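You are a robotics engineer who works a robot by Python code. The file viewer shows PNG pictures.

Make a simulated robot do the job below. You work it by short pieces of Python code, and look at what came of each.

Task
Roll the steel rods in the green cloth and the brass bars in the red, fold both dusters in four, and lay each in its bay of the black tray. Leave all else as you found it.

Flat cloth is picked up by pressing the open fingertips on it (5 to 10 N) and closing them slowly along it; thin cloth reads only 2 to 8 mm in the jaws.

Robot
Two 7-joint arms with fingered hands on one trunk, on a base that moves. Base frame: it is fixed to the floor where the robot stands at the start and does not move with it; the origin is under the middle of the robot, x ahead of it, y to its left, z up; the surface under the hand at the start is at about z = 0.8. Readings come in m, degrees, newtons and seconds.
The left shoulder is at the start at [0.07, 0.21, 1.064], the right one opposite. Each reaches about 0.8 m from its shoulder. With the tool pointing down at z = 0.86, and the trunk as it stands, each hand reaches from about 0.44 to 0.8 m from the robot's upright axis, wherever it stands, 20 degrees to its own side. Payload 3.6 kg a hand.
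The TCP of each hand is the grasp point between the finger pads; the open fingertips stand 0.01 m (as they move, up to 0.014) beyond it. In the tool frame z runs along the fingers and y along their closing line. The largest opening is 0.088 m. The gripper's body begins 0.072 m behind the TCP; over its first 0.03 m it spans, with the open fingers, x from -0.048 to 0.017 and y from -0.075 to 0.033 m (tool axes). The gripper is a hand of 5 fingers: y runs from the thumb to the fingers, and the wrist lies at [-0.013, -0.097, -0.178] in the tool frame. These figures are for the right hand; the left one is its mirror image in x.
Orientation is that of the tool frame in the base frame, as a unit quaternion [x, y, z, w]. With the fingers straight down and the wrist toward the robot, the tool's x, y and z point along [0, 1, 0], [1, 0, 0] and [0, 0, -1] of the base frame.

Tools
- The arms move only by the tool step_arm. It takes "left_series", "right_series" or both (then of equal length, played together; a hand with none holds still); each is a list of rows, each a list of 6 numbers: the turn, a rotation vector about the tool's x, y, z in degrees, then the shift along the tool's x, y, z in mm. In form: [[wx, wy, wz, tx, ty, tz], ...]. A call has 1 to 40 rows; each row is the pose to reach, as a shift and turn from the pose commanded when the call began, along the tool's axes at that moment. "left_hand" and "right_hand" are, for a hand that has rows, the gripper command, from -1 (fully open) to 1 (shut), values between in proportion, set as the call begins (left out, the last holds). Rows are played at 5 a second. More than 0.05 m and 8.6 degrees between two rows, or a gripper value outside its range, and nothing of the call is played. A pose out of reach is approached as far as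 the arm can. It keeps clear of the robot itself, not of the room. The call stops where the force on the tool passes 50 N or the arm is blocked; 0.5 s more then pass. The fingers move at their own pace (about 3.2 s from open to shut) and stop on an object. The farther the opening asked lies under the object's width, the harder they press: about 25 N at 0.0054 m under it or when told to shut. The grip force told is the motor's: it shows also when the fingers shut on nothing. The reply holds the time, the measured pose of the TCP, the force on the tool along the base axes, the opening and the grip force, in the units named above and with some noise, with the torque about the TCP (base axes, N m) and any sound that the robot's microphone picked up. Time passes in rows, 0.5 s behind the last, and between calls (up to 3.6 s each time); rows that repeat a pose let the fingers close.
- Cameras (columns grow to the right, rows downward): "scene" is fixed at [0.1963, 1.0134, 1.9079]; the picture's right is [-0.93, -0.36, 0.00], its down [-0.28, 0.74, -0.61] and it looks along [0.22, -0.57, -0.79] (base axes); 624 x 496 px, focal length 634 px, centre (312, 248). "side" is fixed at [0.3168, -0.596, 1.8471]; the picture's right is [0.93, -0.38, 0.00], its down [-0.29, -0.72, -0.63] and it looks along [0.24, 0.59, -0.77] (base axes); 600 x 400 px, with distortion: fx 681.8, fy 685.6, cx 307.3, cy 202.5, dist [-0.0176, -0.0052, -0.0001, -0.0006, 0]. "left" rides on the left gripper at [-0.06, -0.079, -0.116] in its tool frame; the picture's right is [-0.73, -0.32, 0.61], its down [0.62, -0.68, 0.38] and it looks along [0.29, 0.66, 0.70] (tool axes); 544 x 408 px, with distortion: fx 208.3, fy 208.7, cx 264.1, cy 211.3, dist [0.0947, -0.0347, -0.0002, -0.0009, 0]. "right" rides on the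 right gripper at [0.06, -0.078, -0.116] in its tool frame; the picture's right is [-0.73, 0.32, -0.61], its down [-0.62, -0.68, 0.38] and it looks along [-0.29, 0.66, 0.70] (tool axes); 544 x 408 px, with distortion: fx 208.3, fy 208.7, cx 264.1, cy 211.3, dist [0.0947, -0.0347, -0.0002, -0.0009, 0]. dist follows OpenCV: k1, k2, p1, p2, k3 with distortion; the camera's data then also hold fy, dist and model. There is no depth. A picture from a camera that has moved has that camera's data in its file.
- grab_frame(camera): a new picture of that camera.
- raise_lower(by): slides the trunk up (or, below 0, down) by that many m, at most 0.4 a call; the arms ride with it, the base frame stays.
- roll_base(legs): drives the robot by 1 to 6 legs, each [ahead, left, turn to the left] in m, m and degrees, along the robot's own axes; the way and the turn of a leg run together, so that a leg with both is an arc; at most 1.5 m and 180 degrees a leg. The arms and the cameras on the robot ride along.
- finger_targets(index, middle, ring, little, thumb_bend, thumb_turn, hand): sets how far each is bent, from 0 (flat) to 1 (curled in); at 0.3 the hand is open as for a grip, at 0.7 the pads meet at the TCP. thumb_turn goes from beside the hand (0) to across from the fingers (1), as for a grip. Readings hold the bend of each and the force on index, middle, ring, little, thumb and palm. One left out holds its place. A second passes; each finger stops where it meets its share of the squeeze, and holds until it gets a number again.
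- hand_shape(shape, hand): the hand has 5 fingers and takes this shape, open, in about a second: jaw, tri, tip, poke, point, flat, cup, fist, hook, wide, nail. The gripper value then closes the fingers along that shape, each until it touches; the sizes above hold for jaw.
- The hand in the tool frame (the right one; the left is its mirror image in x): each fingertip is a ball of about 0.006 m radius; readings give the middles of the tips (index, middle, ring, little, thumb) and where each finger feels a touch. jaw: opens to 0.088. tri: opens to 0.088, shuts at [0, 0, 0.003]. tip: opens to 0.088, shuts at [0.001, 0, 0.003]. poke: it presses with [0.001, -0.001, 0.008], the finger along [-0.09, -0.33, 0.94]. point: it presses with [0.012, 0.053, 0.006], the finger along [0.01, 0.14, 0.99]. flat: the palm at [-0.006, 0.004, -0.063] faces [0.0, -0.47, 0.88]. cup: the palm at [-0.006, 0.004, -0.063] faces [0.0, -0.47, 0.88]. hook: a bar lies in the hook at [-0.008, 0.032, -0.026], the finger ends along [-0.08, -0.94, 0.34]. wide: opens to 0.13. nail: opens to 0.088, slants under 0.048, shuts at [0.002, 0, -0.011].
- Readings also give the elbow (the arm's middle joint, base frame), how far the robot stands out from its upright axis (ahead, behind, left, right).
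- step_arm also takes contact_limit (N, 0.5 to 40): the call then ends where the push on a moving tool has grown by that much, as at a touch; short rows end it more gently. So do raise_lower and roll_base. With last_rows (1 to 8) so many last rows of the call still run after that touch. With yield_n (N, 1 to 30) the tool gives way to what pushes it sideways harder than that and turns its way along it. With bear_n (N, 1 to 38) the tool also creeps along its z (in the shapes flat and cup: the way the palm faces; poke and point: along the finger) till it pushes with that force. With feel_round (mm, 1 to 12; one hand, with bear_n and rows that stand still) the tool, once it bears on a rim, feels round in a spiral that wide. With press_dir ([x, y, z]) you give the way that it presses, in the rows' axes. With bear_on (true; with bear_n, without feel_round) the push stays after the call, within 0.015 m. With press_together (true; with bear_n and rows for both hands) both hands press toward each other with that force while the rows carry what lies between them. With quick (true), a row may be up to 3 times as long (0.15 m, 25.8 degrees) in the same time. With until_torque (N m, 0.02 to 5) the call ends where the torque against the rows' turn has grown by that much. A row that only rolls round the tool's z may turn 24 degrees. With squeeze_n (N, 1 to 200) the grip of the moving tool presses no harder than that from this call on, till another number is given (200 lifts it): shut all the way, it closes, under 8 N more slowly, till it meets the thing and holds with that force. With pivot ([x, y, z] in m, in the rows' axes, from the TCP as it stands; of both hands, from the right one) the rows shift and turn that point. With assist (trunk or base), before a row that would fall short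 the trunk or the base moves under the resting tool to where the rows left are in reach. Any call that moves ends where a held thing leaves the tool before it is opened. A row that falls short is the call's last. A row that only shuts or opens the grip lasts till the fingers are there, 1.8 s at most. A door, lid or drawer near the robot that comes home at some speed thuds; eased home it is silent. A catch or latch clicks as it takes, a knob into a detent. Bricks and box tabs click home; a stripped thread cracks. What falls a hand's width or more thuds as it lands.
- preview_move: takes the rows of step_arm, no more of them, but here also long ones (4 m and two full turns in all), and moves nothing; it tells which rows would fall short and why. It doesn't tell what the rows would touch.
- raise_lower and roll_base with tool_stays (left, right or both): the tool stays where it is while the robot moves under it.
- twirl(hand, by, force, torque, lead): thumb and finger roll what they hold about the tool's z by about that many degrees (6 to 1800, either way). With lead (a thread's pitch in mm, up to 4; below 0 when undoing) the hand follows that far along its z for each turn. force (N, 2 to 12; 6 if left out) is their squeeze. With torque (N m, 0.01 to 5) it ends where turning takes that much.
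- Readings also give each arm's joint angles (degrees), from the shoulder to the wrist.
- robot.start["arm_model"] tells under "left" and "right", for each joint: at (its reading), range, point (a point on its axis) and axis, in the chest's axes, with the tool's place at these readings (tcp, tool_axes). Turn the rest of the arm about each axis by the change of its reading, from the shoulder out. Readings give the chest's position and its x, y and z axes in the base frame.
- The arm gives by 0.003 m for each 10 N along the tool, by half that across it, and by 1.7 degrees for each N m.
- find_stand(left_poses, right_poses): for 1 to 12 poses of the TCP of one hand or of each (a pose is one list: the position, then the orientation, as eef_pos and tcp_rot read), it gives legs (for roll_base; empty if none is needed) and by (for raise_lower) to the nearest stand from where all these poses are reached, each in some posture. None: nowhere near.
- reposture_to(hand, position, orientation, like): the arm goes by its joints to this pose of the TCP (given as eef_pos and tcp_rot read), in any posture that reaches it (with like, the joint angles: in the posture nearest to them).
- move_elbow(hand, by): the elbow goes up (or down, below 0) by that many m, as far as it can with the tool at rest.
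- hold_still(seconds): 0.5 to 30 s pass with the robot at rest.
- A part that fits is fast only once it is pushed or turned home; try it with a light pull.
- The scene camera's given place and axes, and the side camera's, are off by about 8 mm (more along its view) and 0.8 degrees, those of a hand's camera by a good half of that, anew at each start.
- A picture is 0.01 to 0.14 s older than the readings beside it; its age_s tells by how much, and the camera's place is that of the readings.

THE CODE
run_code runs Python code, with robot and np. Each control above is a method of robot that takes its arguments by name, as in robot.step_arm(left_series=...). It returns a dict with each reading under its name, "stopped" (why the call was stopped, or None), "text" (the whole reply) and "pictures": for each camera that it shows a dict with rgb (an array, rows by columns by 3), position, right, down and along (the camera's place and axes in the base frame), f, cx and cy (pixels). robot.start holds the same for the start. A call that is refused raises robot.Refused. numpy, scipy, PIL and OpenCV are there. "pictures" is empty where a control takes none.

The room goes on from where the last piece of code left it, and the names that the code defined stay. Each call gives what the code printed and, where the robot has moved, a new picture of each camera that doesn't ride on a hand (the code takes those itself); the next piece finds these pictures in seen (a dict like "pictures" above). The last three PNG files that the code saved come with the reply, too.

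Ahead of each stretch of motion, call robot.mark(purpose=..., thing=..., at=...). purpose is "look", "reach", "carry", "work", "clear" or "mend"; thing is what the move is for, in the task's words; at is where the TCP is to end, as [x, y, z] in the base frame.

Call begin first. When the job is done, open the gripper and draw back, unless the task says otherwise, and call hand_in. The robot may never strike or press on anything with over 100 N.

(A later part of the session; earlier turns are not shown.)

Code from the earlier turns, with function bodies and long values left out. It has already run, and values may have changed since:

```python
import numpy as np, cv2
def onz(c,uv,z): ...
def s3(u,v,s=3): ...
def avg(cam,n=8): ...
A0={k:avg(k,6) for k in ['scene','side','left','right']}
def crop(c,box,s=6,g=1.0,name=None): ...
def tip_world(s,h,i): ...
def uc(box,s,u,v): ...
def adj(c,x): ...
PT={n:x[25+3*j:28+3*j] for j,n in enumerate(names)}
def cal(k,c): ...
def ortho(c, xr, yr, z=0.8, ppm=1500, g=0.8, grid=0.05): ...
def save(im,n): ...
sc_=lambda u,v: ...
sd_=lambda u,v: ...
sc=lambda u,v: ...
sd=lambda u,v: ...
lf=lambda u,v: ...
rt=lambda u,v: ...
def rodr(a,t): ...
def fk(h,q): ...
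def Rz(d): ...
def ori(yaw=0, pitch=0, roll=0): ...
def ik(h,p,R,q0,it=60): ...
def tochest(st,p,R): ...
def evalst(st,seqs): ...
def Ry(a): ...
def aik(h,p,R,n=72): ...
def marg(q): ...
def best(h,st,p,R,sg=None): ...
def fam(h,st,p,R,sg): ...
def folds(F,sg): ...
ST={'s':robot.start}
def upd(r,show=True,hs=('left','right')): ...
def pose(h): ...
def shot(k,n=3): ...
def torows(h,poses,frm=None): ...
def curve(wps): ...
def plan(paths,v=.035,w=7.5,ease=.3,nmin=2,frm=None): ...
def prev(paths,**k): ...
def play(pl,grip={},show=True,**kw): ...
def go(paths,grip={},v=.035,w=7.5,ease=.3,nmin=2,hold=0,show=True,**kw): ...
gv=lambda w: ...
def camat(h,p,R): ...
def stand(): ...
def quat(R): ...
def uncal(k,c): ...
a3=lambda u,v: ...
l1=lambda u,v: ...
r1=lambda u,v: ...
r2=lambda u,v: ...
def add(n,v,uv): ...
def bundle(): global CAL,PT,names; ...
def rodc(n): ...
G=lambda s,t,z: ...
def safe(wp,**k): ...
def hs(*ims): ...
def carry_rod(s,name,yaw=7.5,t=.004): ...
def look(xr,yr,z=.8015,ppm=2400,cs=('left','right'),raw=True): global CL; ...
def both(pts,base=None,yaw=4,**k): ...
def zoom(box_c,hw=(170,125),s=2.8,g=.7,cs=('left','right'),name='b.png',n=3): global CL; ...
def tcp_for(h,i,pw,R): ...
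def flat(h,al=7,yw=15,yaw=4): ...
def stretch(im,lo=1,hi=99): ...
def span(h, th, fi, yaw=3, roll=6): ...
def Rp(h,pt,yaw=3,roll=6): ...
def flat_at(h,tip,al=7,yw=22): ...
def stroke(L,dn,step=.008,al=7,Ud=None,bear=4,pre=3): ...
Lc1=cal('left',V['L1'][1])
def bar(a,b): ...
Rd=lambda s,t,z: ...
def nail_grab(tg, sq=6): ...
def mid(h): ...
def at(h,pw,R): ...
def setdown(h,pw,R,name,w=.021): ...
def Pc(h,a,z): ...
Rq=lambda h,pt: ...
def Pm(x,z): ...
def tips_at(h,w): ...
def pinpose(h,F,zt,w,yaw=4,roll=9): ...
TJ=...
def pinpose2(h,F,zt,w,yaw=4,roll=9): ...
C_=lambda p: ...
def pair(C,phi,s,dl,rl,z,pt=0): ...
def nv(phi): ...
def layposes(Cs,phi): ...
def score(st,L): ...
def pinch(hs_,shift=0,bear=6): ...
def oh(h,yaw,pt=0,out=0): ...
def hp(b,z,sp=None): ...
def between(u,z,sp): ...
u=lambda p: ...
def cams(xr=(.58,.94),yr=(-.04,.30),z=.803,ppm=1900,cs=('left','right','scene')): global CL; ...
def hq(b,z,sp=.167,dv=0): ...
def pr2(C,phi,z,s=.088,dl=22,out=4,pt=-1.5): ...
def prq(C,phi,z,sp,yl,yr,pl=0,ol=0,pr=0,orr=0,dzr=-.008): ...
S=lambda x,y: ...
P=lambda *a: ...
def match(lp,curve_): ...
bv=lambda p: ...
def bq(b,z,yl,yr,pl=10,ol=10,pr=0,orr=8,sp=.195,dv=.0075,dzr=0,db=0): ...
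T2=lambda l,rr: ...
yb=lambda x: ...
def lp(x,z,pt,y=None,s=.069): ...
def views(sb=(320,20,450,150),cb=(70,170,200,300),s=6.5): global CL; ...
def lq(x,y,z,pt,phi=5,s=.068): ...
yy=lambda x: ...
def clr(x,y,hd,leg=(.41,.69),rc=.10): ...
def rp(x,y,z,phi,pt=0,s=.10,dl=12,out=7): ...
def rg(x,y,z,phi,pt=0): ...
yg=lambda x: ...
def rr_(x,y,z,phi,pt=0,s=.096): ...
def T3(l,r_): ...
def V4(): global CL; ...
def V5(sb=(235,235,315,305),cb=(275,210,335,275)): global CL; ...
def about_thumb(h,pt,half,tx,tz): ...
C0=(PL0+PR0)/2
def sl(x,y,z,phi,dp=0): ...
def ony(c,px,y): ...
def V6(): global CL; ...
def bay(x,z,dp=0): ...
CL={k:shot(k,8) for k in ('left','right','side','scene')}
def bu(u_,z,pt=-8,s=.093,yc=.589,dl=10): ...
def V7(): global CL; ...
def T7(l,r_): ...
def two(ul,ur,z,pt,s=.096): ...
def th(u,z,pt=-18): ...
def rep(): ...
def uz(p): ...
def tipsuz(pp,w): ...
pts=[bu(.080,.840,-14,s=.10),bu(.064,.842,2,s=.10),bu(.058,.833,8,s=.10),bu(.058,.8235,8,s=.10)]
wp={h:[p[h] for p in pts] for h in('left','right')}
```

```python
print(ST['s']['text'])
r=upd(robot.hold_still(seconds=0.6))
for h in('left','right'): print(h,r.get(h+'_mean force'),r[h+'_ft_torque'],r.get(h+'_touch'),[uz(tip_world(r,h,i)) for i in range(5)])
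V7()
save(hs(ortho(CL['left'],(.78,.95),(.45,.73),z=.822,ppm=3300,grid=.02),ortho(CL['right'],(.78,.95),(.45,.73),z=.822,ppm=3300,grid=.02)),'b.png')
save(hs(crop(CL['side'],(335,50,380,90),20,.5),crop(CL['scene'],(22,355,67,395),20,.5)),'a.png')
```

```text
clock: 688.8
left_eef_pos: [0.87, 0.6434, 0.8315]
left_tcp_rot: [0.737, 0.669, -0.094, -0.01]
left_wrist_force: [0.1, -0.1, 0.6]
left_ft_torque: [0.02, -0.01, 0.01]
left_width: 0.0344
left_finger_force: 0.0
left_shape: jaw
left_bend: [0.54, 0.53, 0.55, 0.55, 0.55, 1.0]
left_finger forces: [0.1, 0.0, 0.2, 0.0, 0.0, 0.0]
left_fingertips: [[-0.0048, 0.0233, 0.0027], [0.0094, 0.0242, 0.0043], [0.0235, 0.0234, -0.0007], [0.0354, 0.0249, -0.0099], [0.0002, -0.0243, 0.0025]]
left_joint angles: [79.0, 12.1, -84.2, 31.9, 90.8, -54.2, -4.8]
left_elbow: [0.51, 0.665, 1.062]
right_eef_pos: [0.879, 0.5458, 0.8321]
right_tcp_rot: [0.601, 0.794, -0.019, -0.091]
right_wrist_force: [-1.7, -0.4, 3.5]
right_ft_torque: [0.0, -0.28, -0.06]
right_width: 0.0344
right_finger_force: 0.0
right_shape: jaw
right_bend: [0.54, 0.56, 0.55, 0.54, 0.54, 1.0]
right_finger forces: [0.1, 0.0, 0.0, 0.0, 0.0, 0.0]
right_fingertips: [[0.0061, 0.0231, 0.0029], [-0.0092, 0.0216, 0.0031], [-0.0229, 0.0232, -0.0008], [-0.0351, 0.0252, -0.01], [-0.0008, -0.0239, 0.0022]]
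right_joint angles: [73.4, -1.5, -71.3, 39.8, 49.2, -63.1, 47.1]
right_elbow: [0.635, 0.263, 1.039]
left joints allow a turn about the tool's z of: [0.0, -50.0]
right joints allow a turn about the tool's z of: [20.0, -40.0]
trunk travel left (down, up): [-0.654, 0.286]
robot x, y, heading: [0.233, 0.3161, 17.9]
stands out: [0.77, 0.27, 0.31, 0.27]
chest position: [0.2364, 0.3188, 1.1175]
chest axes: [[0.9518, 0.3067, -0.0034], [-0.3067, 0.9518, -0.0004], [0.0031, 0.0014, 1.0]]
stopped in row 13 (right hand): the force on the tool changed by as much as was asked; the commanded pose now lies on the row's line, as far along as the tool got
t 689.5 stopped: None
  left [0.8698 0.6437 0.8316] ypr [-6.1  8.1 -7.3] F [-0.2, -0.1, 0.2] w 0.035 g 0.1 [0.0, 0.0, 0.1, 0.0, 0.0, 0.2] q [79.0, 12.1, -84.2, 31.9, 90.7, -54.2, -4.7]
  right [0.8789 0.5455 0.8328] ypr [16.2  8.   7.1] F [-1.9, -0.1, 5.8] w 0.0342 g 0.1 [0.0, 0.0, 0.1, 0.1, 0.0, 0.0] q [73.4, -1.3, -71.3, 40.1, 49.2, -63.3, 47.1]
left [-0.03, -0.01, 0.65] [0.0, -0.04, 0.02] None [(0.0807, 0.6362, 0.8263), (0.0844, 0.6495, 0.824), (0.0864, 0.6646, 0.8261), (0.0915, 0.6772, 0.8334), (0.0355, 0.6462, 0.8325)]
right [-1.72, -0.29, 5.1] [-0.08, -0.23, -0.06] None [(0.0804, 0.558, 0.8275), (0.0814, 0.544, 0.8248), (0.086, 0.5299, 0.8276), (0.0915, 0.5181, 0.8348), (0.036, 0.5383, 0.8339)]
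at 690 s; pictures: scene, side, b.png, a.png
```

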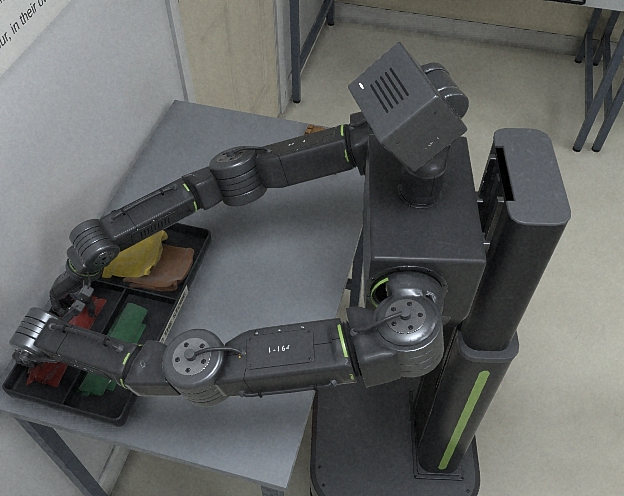

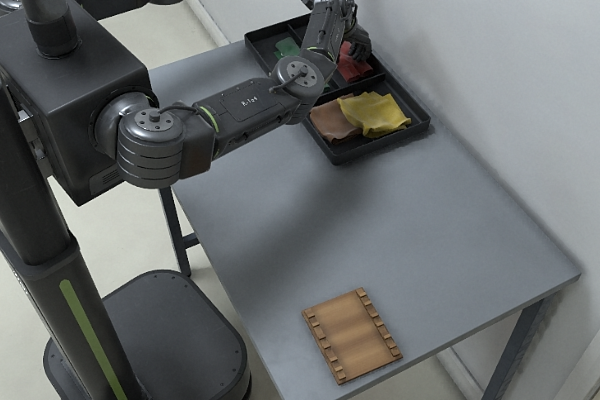

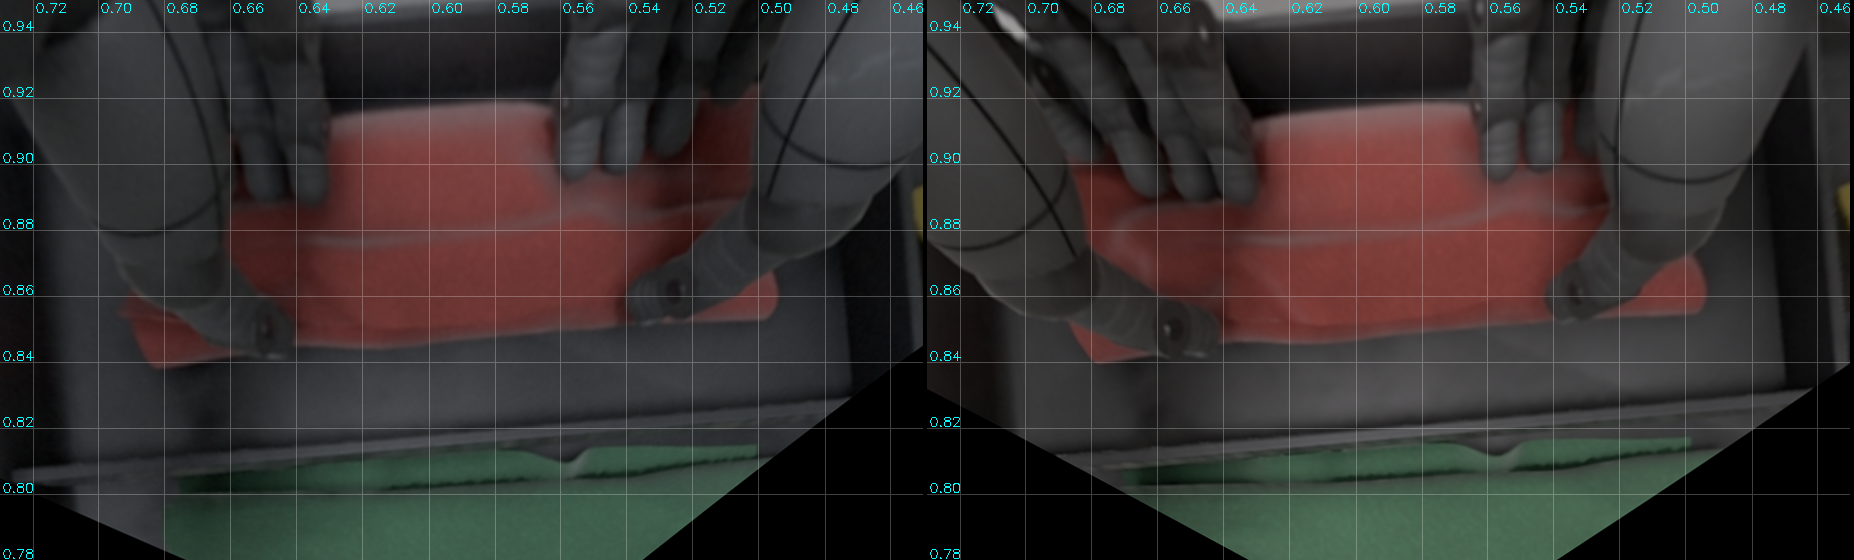

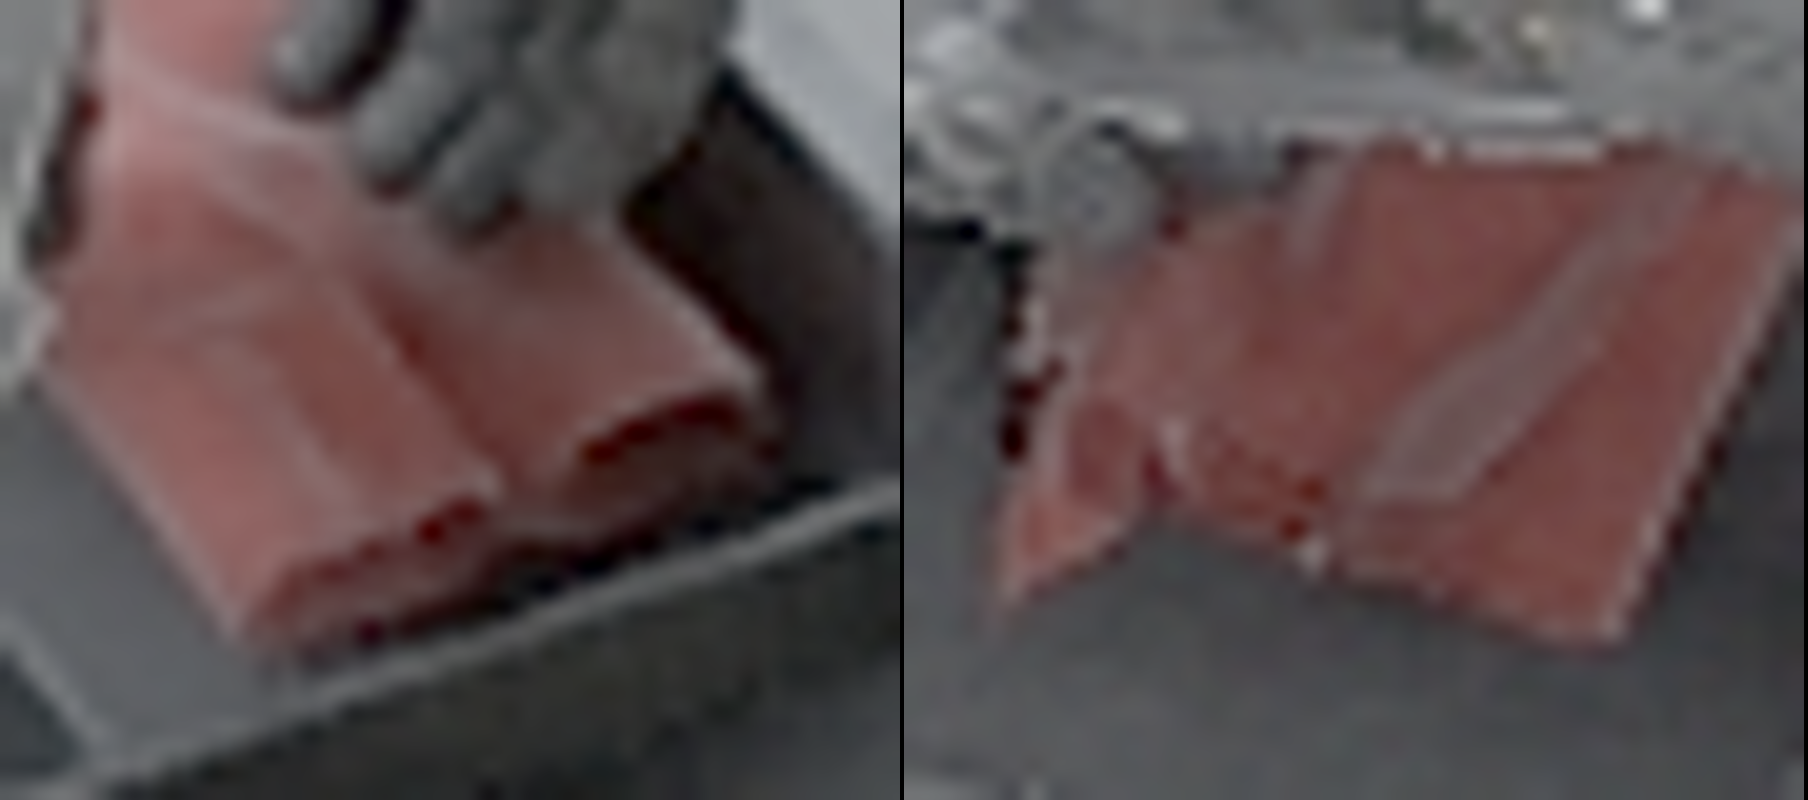

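```python
print(CL['left']['position'],CL['right']['position'])
for nm in ['C0','A0','P0','sc0','sd0','bar','b1','b2','y1','y2','PT','known','rodc','OLD']:
    v_=globals().get(nm)
    print(nm,type(v_),(list(v_.keys()) if isinstance(v_,dict) else str(v_)[:200]))
save(ortho(C0['side'],(.35,1.0),(-.45,.8),z=.8,ppm=1400,grid=.05),'a.png')
save(ortho(C0['scene'],(.35,1.0),(-.45,.8),z=.8,ppm=1400,grid=.05),'b.png')
```

```text
[0.797  0.605  0.9708] [0.8052 0.5742 0.9657]
C0 <class 'numpy.ndarray'> [0.5255 0.1356 0.8564]
A0 <class 'dict'> ['scene', 'side', 'left', 'right']
P0 <class 'dict'> ['scene', 'right', 'left', 'side']
sc0 <class 'dict'> ['position', 'right', 'down', 'along', 'f', 'cx', 'cy', 'age_s', 'rgb']
sd0 <class 'dict'> ['position', 'right', 'down', 'along', 'f', 'cx', 'cy', 'fy', 'dist', 'model', 'age_s', 'rgb']
bar <class 'function'> <function bar at 0x7fa1a1fd9300>
b1 <class 'tuple'> (260, 40, 430, 310)
b2 <class 'tuple'> (150, 100, 320, 340)
y1 <class 'numpy.float64'> 3.025831040591568
y2 <class 'numpy.float64'> -11.431689206629121
PT <class 'dict'> ['g_nl', 'g_nr', 'g_fr', 'g_fl', 'r_nl', 'r_fl', 'r_fr', 't_fr', 'rack_nr', 'rack_fr', 'rack_fl', 'rack_nl', 'An', 'Af', 'Bn', 'Bf', 'Cn', 'Cf', 'b1n', 'b1f', 'b2n', 'b2f', 'b3l', 'b3r', 'tray_nr', 'tray_fr', 'tray_nl', 'tray_fl', 'div_c', 'lab', 'r_nr', 't_nl', 'peg', 'peg2']
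known <class 'list'> [('scene', array([ 0.6043, -0.1169,  0.9408]), (320.5, 100.7), 0.7), ('scene', array([ 0.5057, -0.1207,  0.9415]), (361.56666666666666, 108.56666666666666), 0.7), ('scene', array([0.3649, 0.3511, 0.97
rodc <class 'function'> <function rodc at 0x7fa1a1ff5bc0>
OLD <class 'dict'> ['left', 'right']
Traceback (most recent call last):
  File "code269", line 6, in <module>
    save(ortho(C0['side'],(.35,1.0),(-.45,.8),z=.8,ppm=1400,grid=.05),'a.png')
               ~~^^^^^^^^
IndexError: only integers, slices (`:`), ellipsis (`...`), numpy.newaxis (`None`) and integer or boolean arrays are valid indices
at 690 s; pictures: none, as the robot has not moved
```

```python
for k_,v_ in PT.items(): print(k_,np.round(v_,4))
print(np.linalg.norm(PT['r_nl']-PT['r_fl']),np.linalg.norm(PT['r_fl']-PT['r_fr']),np.linalg.norm(PT['g_nl']-PT['g_fl']),np.linalg.norm(PT['g_fl']-PT['g_fr']))
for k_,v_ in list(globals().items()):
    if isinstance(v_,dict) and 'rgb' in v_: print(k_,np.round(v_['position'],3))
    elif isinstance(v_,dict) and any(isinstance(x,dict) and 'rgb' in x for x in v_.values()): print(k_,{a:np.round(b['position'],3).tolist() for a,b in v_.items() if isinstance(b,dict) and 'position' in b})
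```

```text
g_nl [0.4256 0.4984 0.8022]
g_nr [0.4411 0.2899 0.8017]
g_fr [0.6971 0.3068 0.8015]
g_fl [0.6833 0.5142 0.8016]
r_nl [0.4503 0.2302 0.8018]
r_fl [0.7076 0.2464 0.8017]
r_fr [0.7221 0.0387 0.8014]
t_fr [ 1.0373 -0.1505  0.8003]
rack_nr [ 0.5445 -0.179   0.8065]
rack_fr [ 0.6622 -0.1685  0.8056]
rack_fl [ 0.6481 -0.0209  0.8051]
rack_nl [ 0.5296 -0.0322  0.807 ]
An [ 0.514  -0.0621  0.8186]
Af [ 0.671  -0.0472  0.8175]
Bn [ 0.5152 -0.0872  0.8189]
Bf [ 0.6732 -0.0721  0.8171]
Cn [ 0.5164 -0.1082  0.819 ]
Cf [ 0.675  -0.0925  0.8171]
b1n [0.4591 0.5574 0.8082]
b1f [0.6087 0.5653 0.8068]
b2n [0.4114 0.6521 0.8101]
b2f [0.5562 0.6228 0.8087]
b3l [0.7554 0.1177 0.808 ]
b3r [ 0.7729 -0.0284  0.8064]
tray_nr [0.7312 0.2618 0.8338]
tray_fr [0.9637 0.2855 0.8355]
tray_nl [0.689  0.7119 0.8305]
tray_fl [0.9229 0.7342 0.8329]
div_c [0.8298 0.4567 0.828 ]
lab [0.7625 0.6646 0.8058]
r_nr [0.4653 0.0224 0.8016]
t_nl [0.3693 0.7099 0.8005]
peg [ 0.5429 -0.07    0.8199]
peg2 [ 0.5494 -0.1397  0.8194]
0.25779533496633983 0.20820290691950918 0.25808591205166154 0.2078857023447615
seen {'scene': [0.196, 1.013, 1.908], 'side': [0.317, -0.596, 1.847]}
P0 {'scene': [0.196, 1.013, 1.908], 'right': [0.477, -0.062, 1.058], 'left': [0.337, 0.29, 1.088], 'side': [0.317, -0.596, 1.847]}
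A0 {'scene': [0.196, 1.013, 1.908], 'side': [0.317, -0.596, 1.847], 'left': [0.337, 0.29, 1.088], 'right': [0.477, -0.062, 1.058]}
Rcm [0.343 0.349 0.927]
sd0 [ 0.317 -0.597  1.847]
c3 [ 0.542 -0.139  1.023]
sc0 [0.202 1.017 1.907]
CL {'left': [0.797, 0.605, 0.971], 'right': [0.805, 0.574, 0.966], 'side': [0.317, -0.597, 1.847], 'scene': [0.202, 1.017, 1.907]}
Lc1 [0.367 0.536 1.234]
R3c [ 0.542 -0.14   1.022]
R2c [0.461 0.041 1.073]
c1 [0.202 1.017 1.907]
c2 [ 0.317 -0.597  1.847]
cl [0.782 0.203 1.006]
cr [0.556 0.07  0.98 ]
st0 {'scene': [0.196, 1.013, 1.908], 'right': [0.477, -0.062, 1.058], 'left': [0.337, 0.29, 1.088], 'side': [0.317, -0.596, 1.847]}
at 690 s; pictures: none, as the robot has not moved
```

```python
save(hs(ortho(Lc1,(.39,.64),(.52,.68),z=.807,ppm=3600,grid=.01),ortho(A0['scene'],(.39,.64),(.52,.68),z=.807,ppm=3600,grid=.01)),'a.png')
save(hs(ortho(CL['side'],(.82,.95),(.45,.73),z=.812,ppm=3300,grid=.02,g=.55),ortho(CL['scene'],(.82,.95),(.45,.73),z=.812,ppm=3300,grid=.02,g=.55)),'b.png')
```

```text
at 690 s; pictures: a.png, b.png
```

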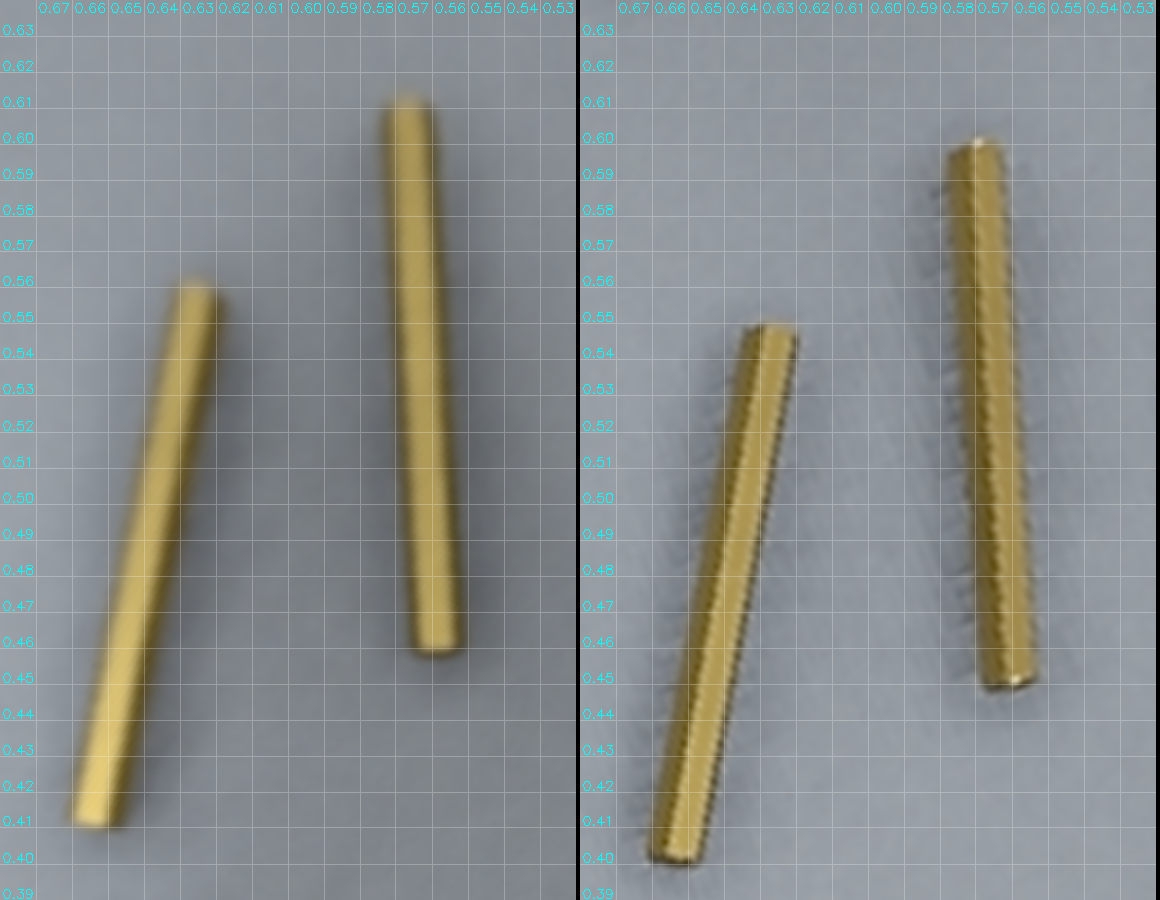

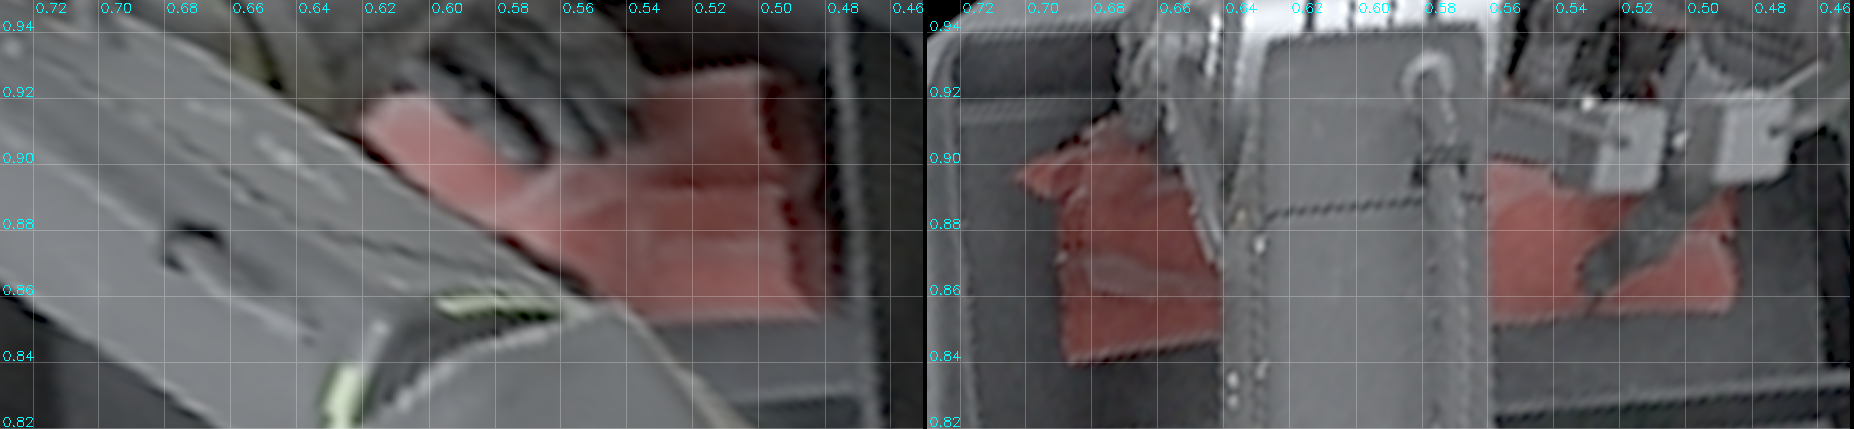

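```python
pts=[bu(.056,.8345,8,s=.10),bu(.049,.833,8,s=.10),bu(.0472,.828,8,s=.10),bu(.0472,.8245,8,s=.10)]
wp={h:[p[h] for p in pts] for h in('left','right')}
print(safe(wp,v=.004,w=4))
robot.mark(purpose='reach',thing='red cloth',at=[float(x) for x in pts[-1]['right'][0]])
r=go(wp,v=.004,w=4,hold=2,contact_limit=10)
def rep():
    r=ST['s']
    for h in('left','right'): print(h,r.get(h+'_mean force'),r[h+'_ft_torque'],r.get(h+'_touch'),[uz(tip_world(r,h,i))[::2] for i in (0,1,2,4)])
rep()
V7()
```

```text
True
t 691.9 stopped: stopped in row 9 (right hand): the force on the tool changed by as much as was asked; the commanded pose now lies on the row's line, as far along as the tool got
  left [0.8569 0.6435 0.8304] ypr [-5.5  7.3 -6.9] F [-1.6, -0.3, 4.5] w 0.0336 g 0.0 [0.1, 0.0, 0.1, 0.1, 0.0, 0.0] q [78.5, 18.1, -85.7, 43.6, 87.3, -52.4, 2.9]
  right [0.867  0.5437 0.8313] ypr [16.3  7.1  6.8] F [-2.7, 0.2, 4.5] w 0.0342 g 0.0 [0.0, 0.0, 0.0, 0.0, 0.1, 0.1] q [71.8, 1.5, -71.9, 47.6, 46.6, -65.1, 51.4]
left None [-0.01, -0.13, 0.0] None [(0.068, 0.8253), (0.0689, 0.8239), (0.0735, 0.8253), (0.0225, 0.831)]
right None [-0.04, -0.24, -0.05] None [(0.069, 0.8264), (0.0696, 0.8251), (0.0751, 0.8253), (0.0239, 0.832)]
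at 692 s; pictures: scene, side, a.png, b.png
```

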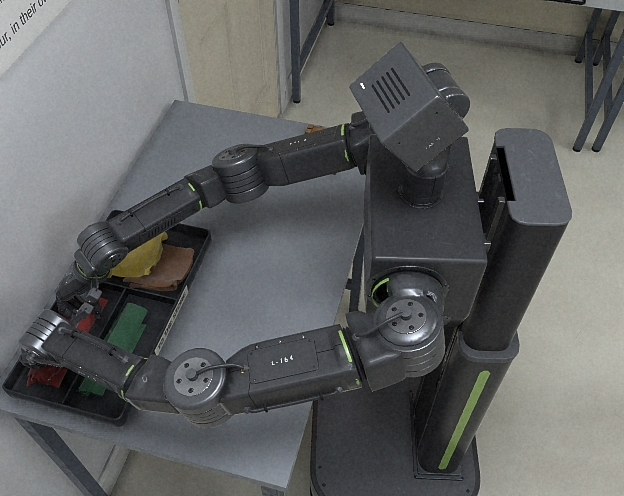

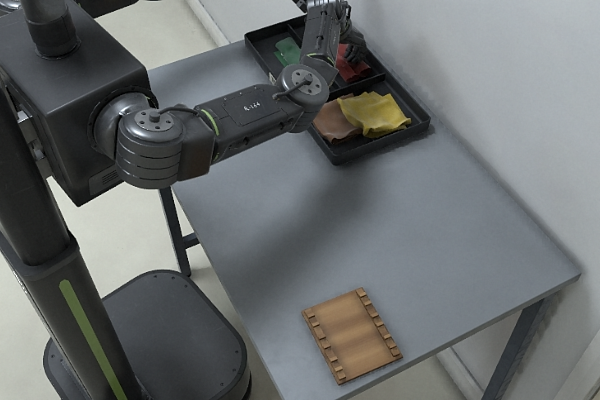

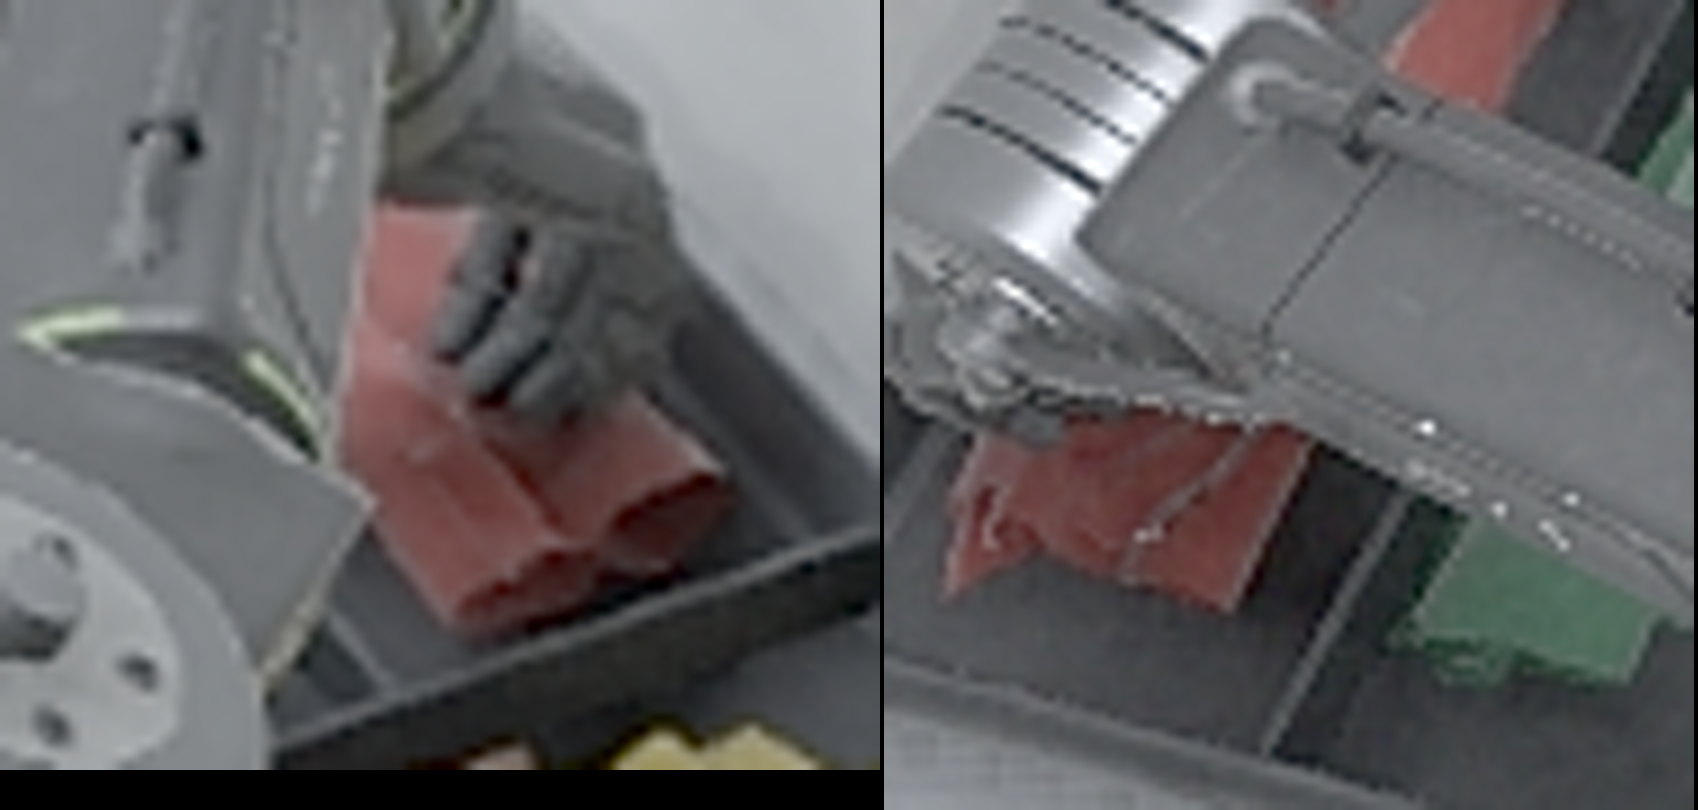

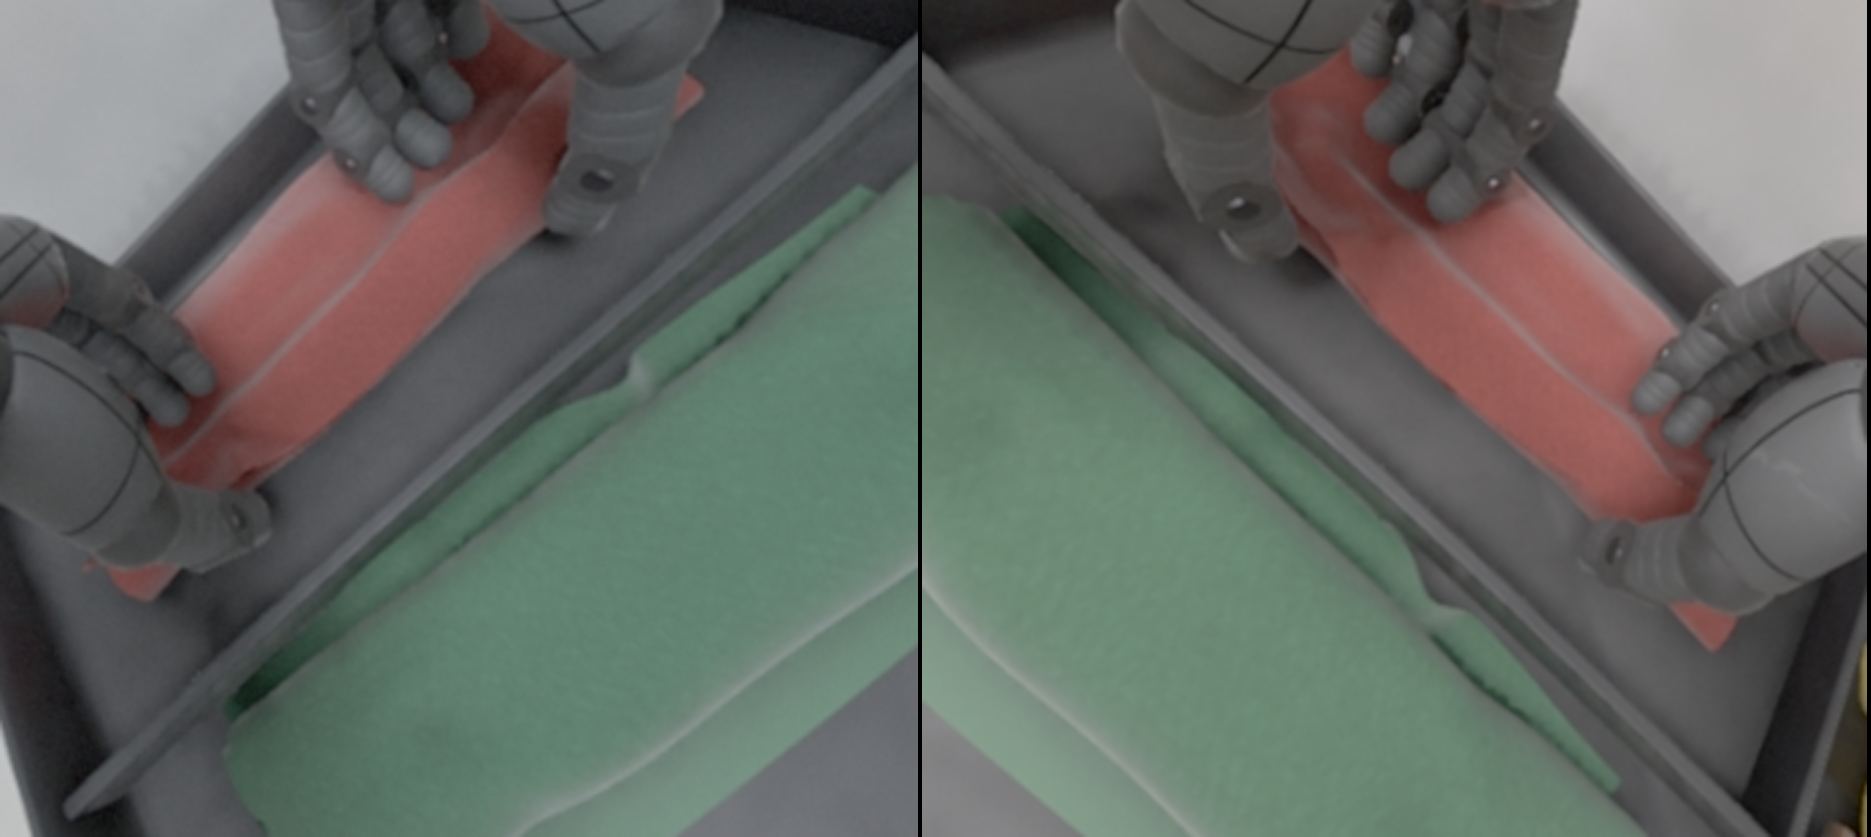

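```python
save(hs(ortho(CL['left'],(.81,.93),(.47,.71),z=.82,ppm=3900,grid=.02,g=.55),ortho(CL['right'],(.81,.93),(.47,.71),z=.82,ppm=3900,grid=.02,g=.55)),'a.png')
save(hs(crop(CL['left'],(230,200,340,310),8,.45),crop(CL['right'],(110,100,220,210),8,.45)),'b.png')
print(CL['left']['position'],CL['right']['position'])
```

```text
[0.7821 0.6033 0.9687] [0.7908 0.5722 0.9641]
at 692 s; pictures: a.png, b.png
```

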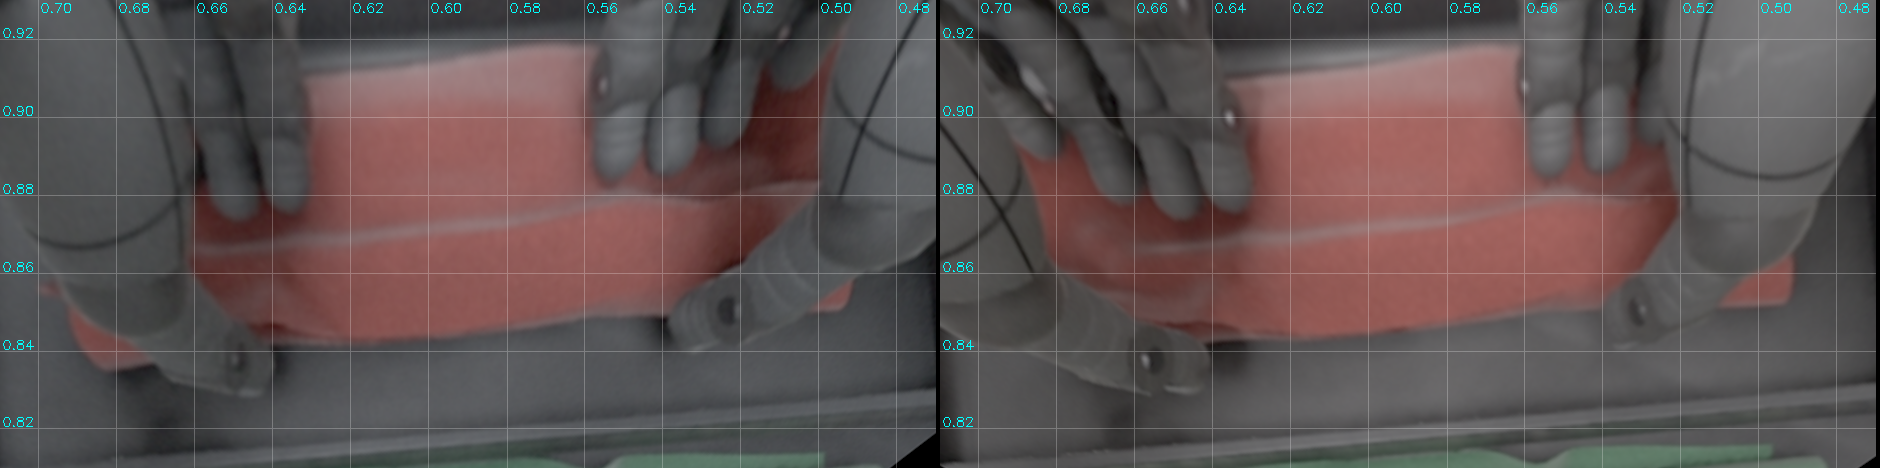

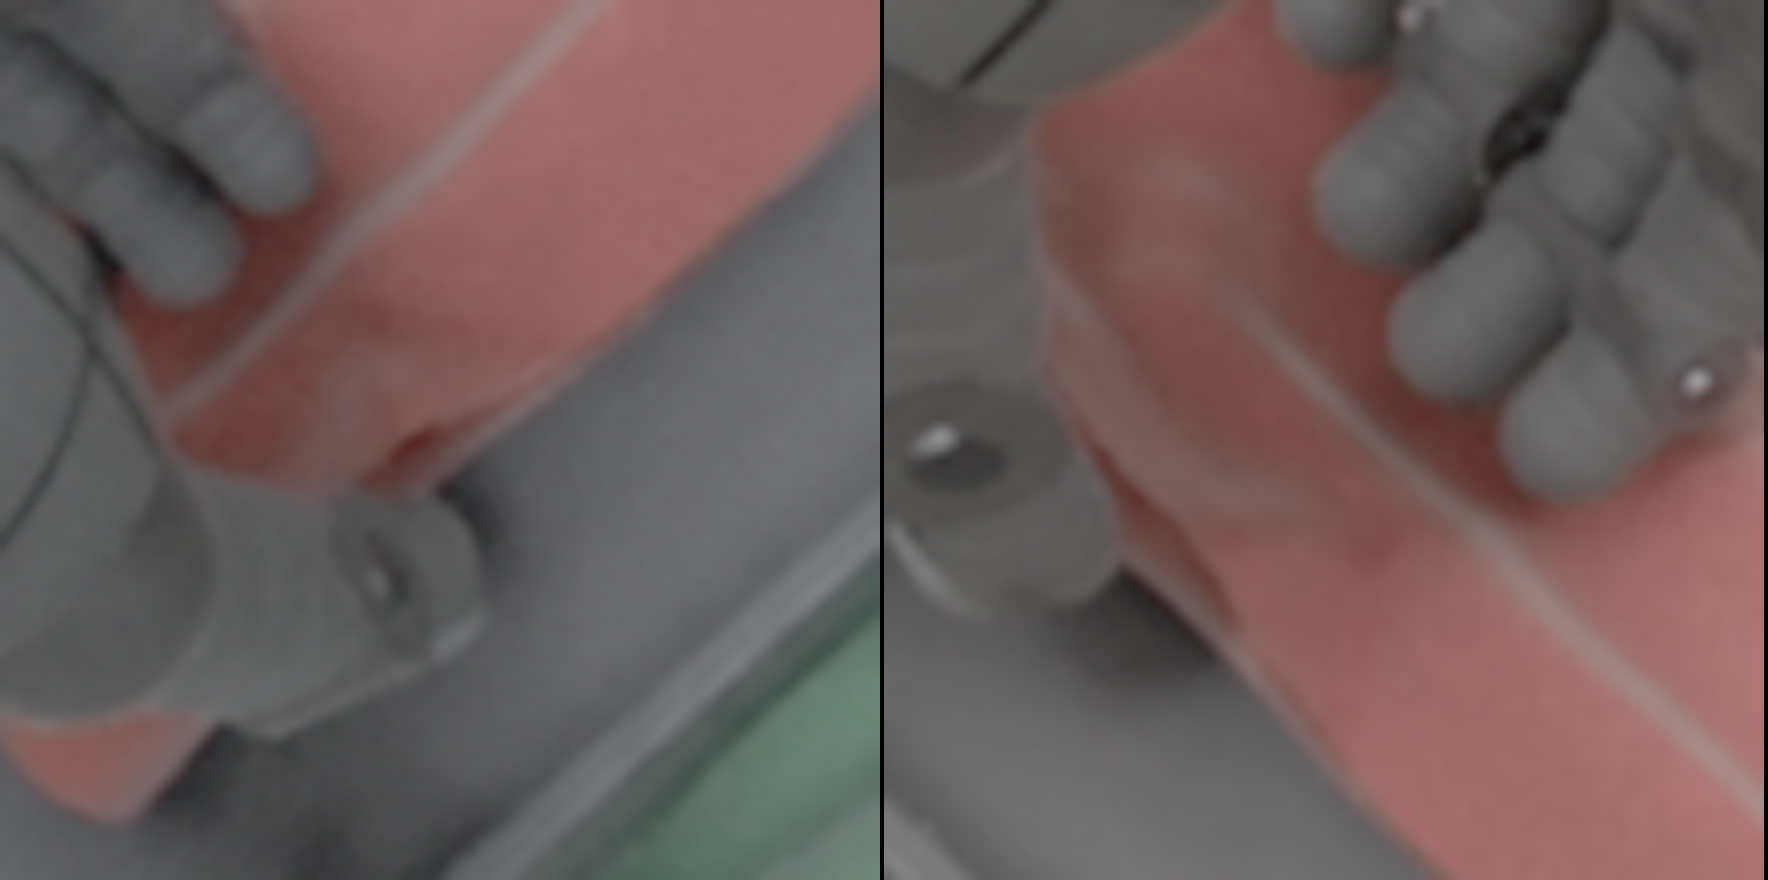

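```python
def fp(u,z,w,pt,s=.10):
    pp=bu(u,z,pt,s=s);t=tipsuz(pp,w)['right'][1]
    return bu(u+(u-t[0]),z+(z-t[2]),pt,s=s)
pts=[fp(.0695,.8265,.034,2),fp(.0685,.8262,.034,-8),fp(.0685,.8255,.034,-16)]
wp={h:[p[h] for p in pts] for h in('left','right')}
print(safe(wp,v=.006,w=4));print(tipsuz(pts[-1],.034))
robot.mark(purpose='reach',thing='red cloth',at=[float(x) for x in pts[-1]['right'][0]])
r=go(wp,v=.006,w=4,hold=2,contact_limit=12)
rep()
V7()
```

```text
True
{'left': [(0.0661, 0.6365, 0.8272), (0.0685, 0.6503, 0.8255), (0.0702, 0.6646, 0.8267), (0.0709, 0.6788, 0.8349), (0.0231, 0.6435, 0.814)], 'right': [(0.0661, 0.5537, 0.8272), (0.0685, 0.5403, 0.8255), (0.0702, 0.5264, 0.8267), (0.0709, 0.5123, 0.8349), (0.0231, 0.5388, 0.814)]}
t 694.3 stopped: None
  left [0.8548 0.6425 0.8217] ypr [ -2.8 -15.7  -7.3] F [1.6, 0.6, 1.2] w 0.0339 g 0.1 [0.0, 0.0, 0.0, 0.0, 1.1, 0.0] q [71.9, 33.1, -88.1, 70.4, 58.8, -26.0, 32.5]
  right [0.8644 0.5436 0.8231] ypr [ 13.1 -15.7   7.7] F [-0.5, -0.1, 3.9] w 0.0353 g 0.0 [0.1, 0.0, 0.1, 0.0, 0.1, 0.1] q [65.2, 10.3, -79.7, 70.5, 15.9, -61.2, 79.7]
left [1.19, 0.45, 1.1] [-0.04, 0.12, -0.06] [None, None, None, None, [-0.0007, -0.0378, -0.0155]] [(0.0664, 0.826), (0.0689, 0.8242), (0.071, 0.8253), (0.023, 0.8129)]
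right [-0.58, -0.25, 4.13] [0.07, -0.2, 0.01] None [(0.067, 0.8275), (0.069, 0.826), (0.072, 0.8264), (0.0227, 0.8144)]
at 694 s; pictures: scene, side, a.png, b.png
```

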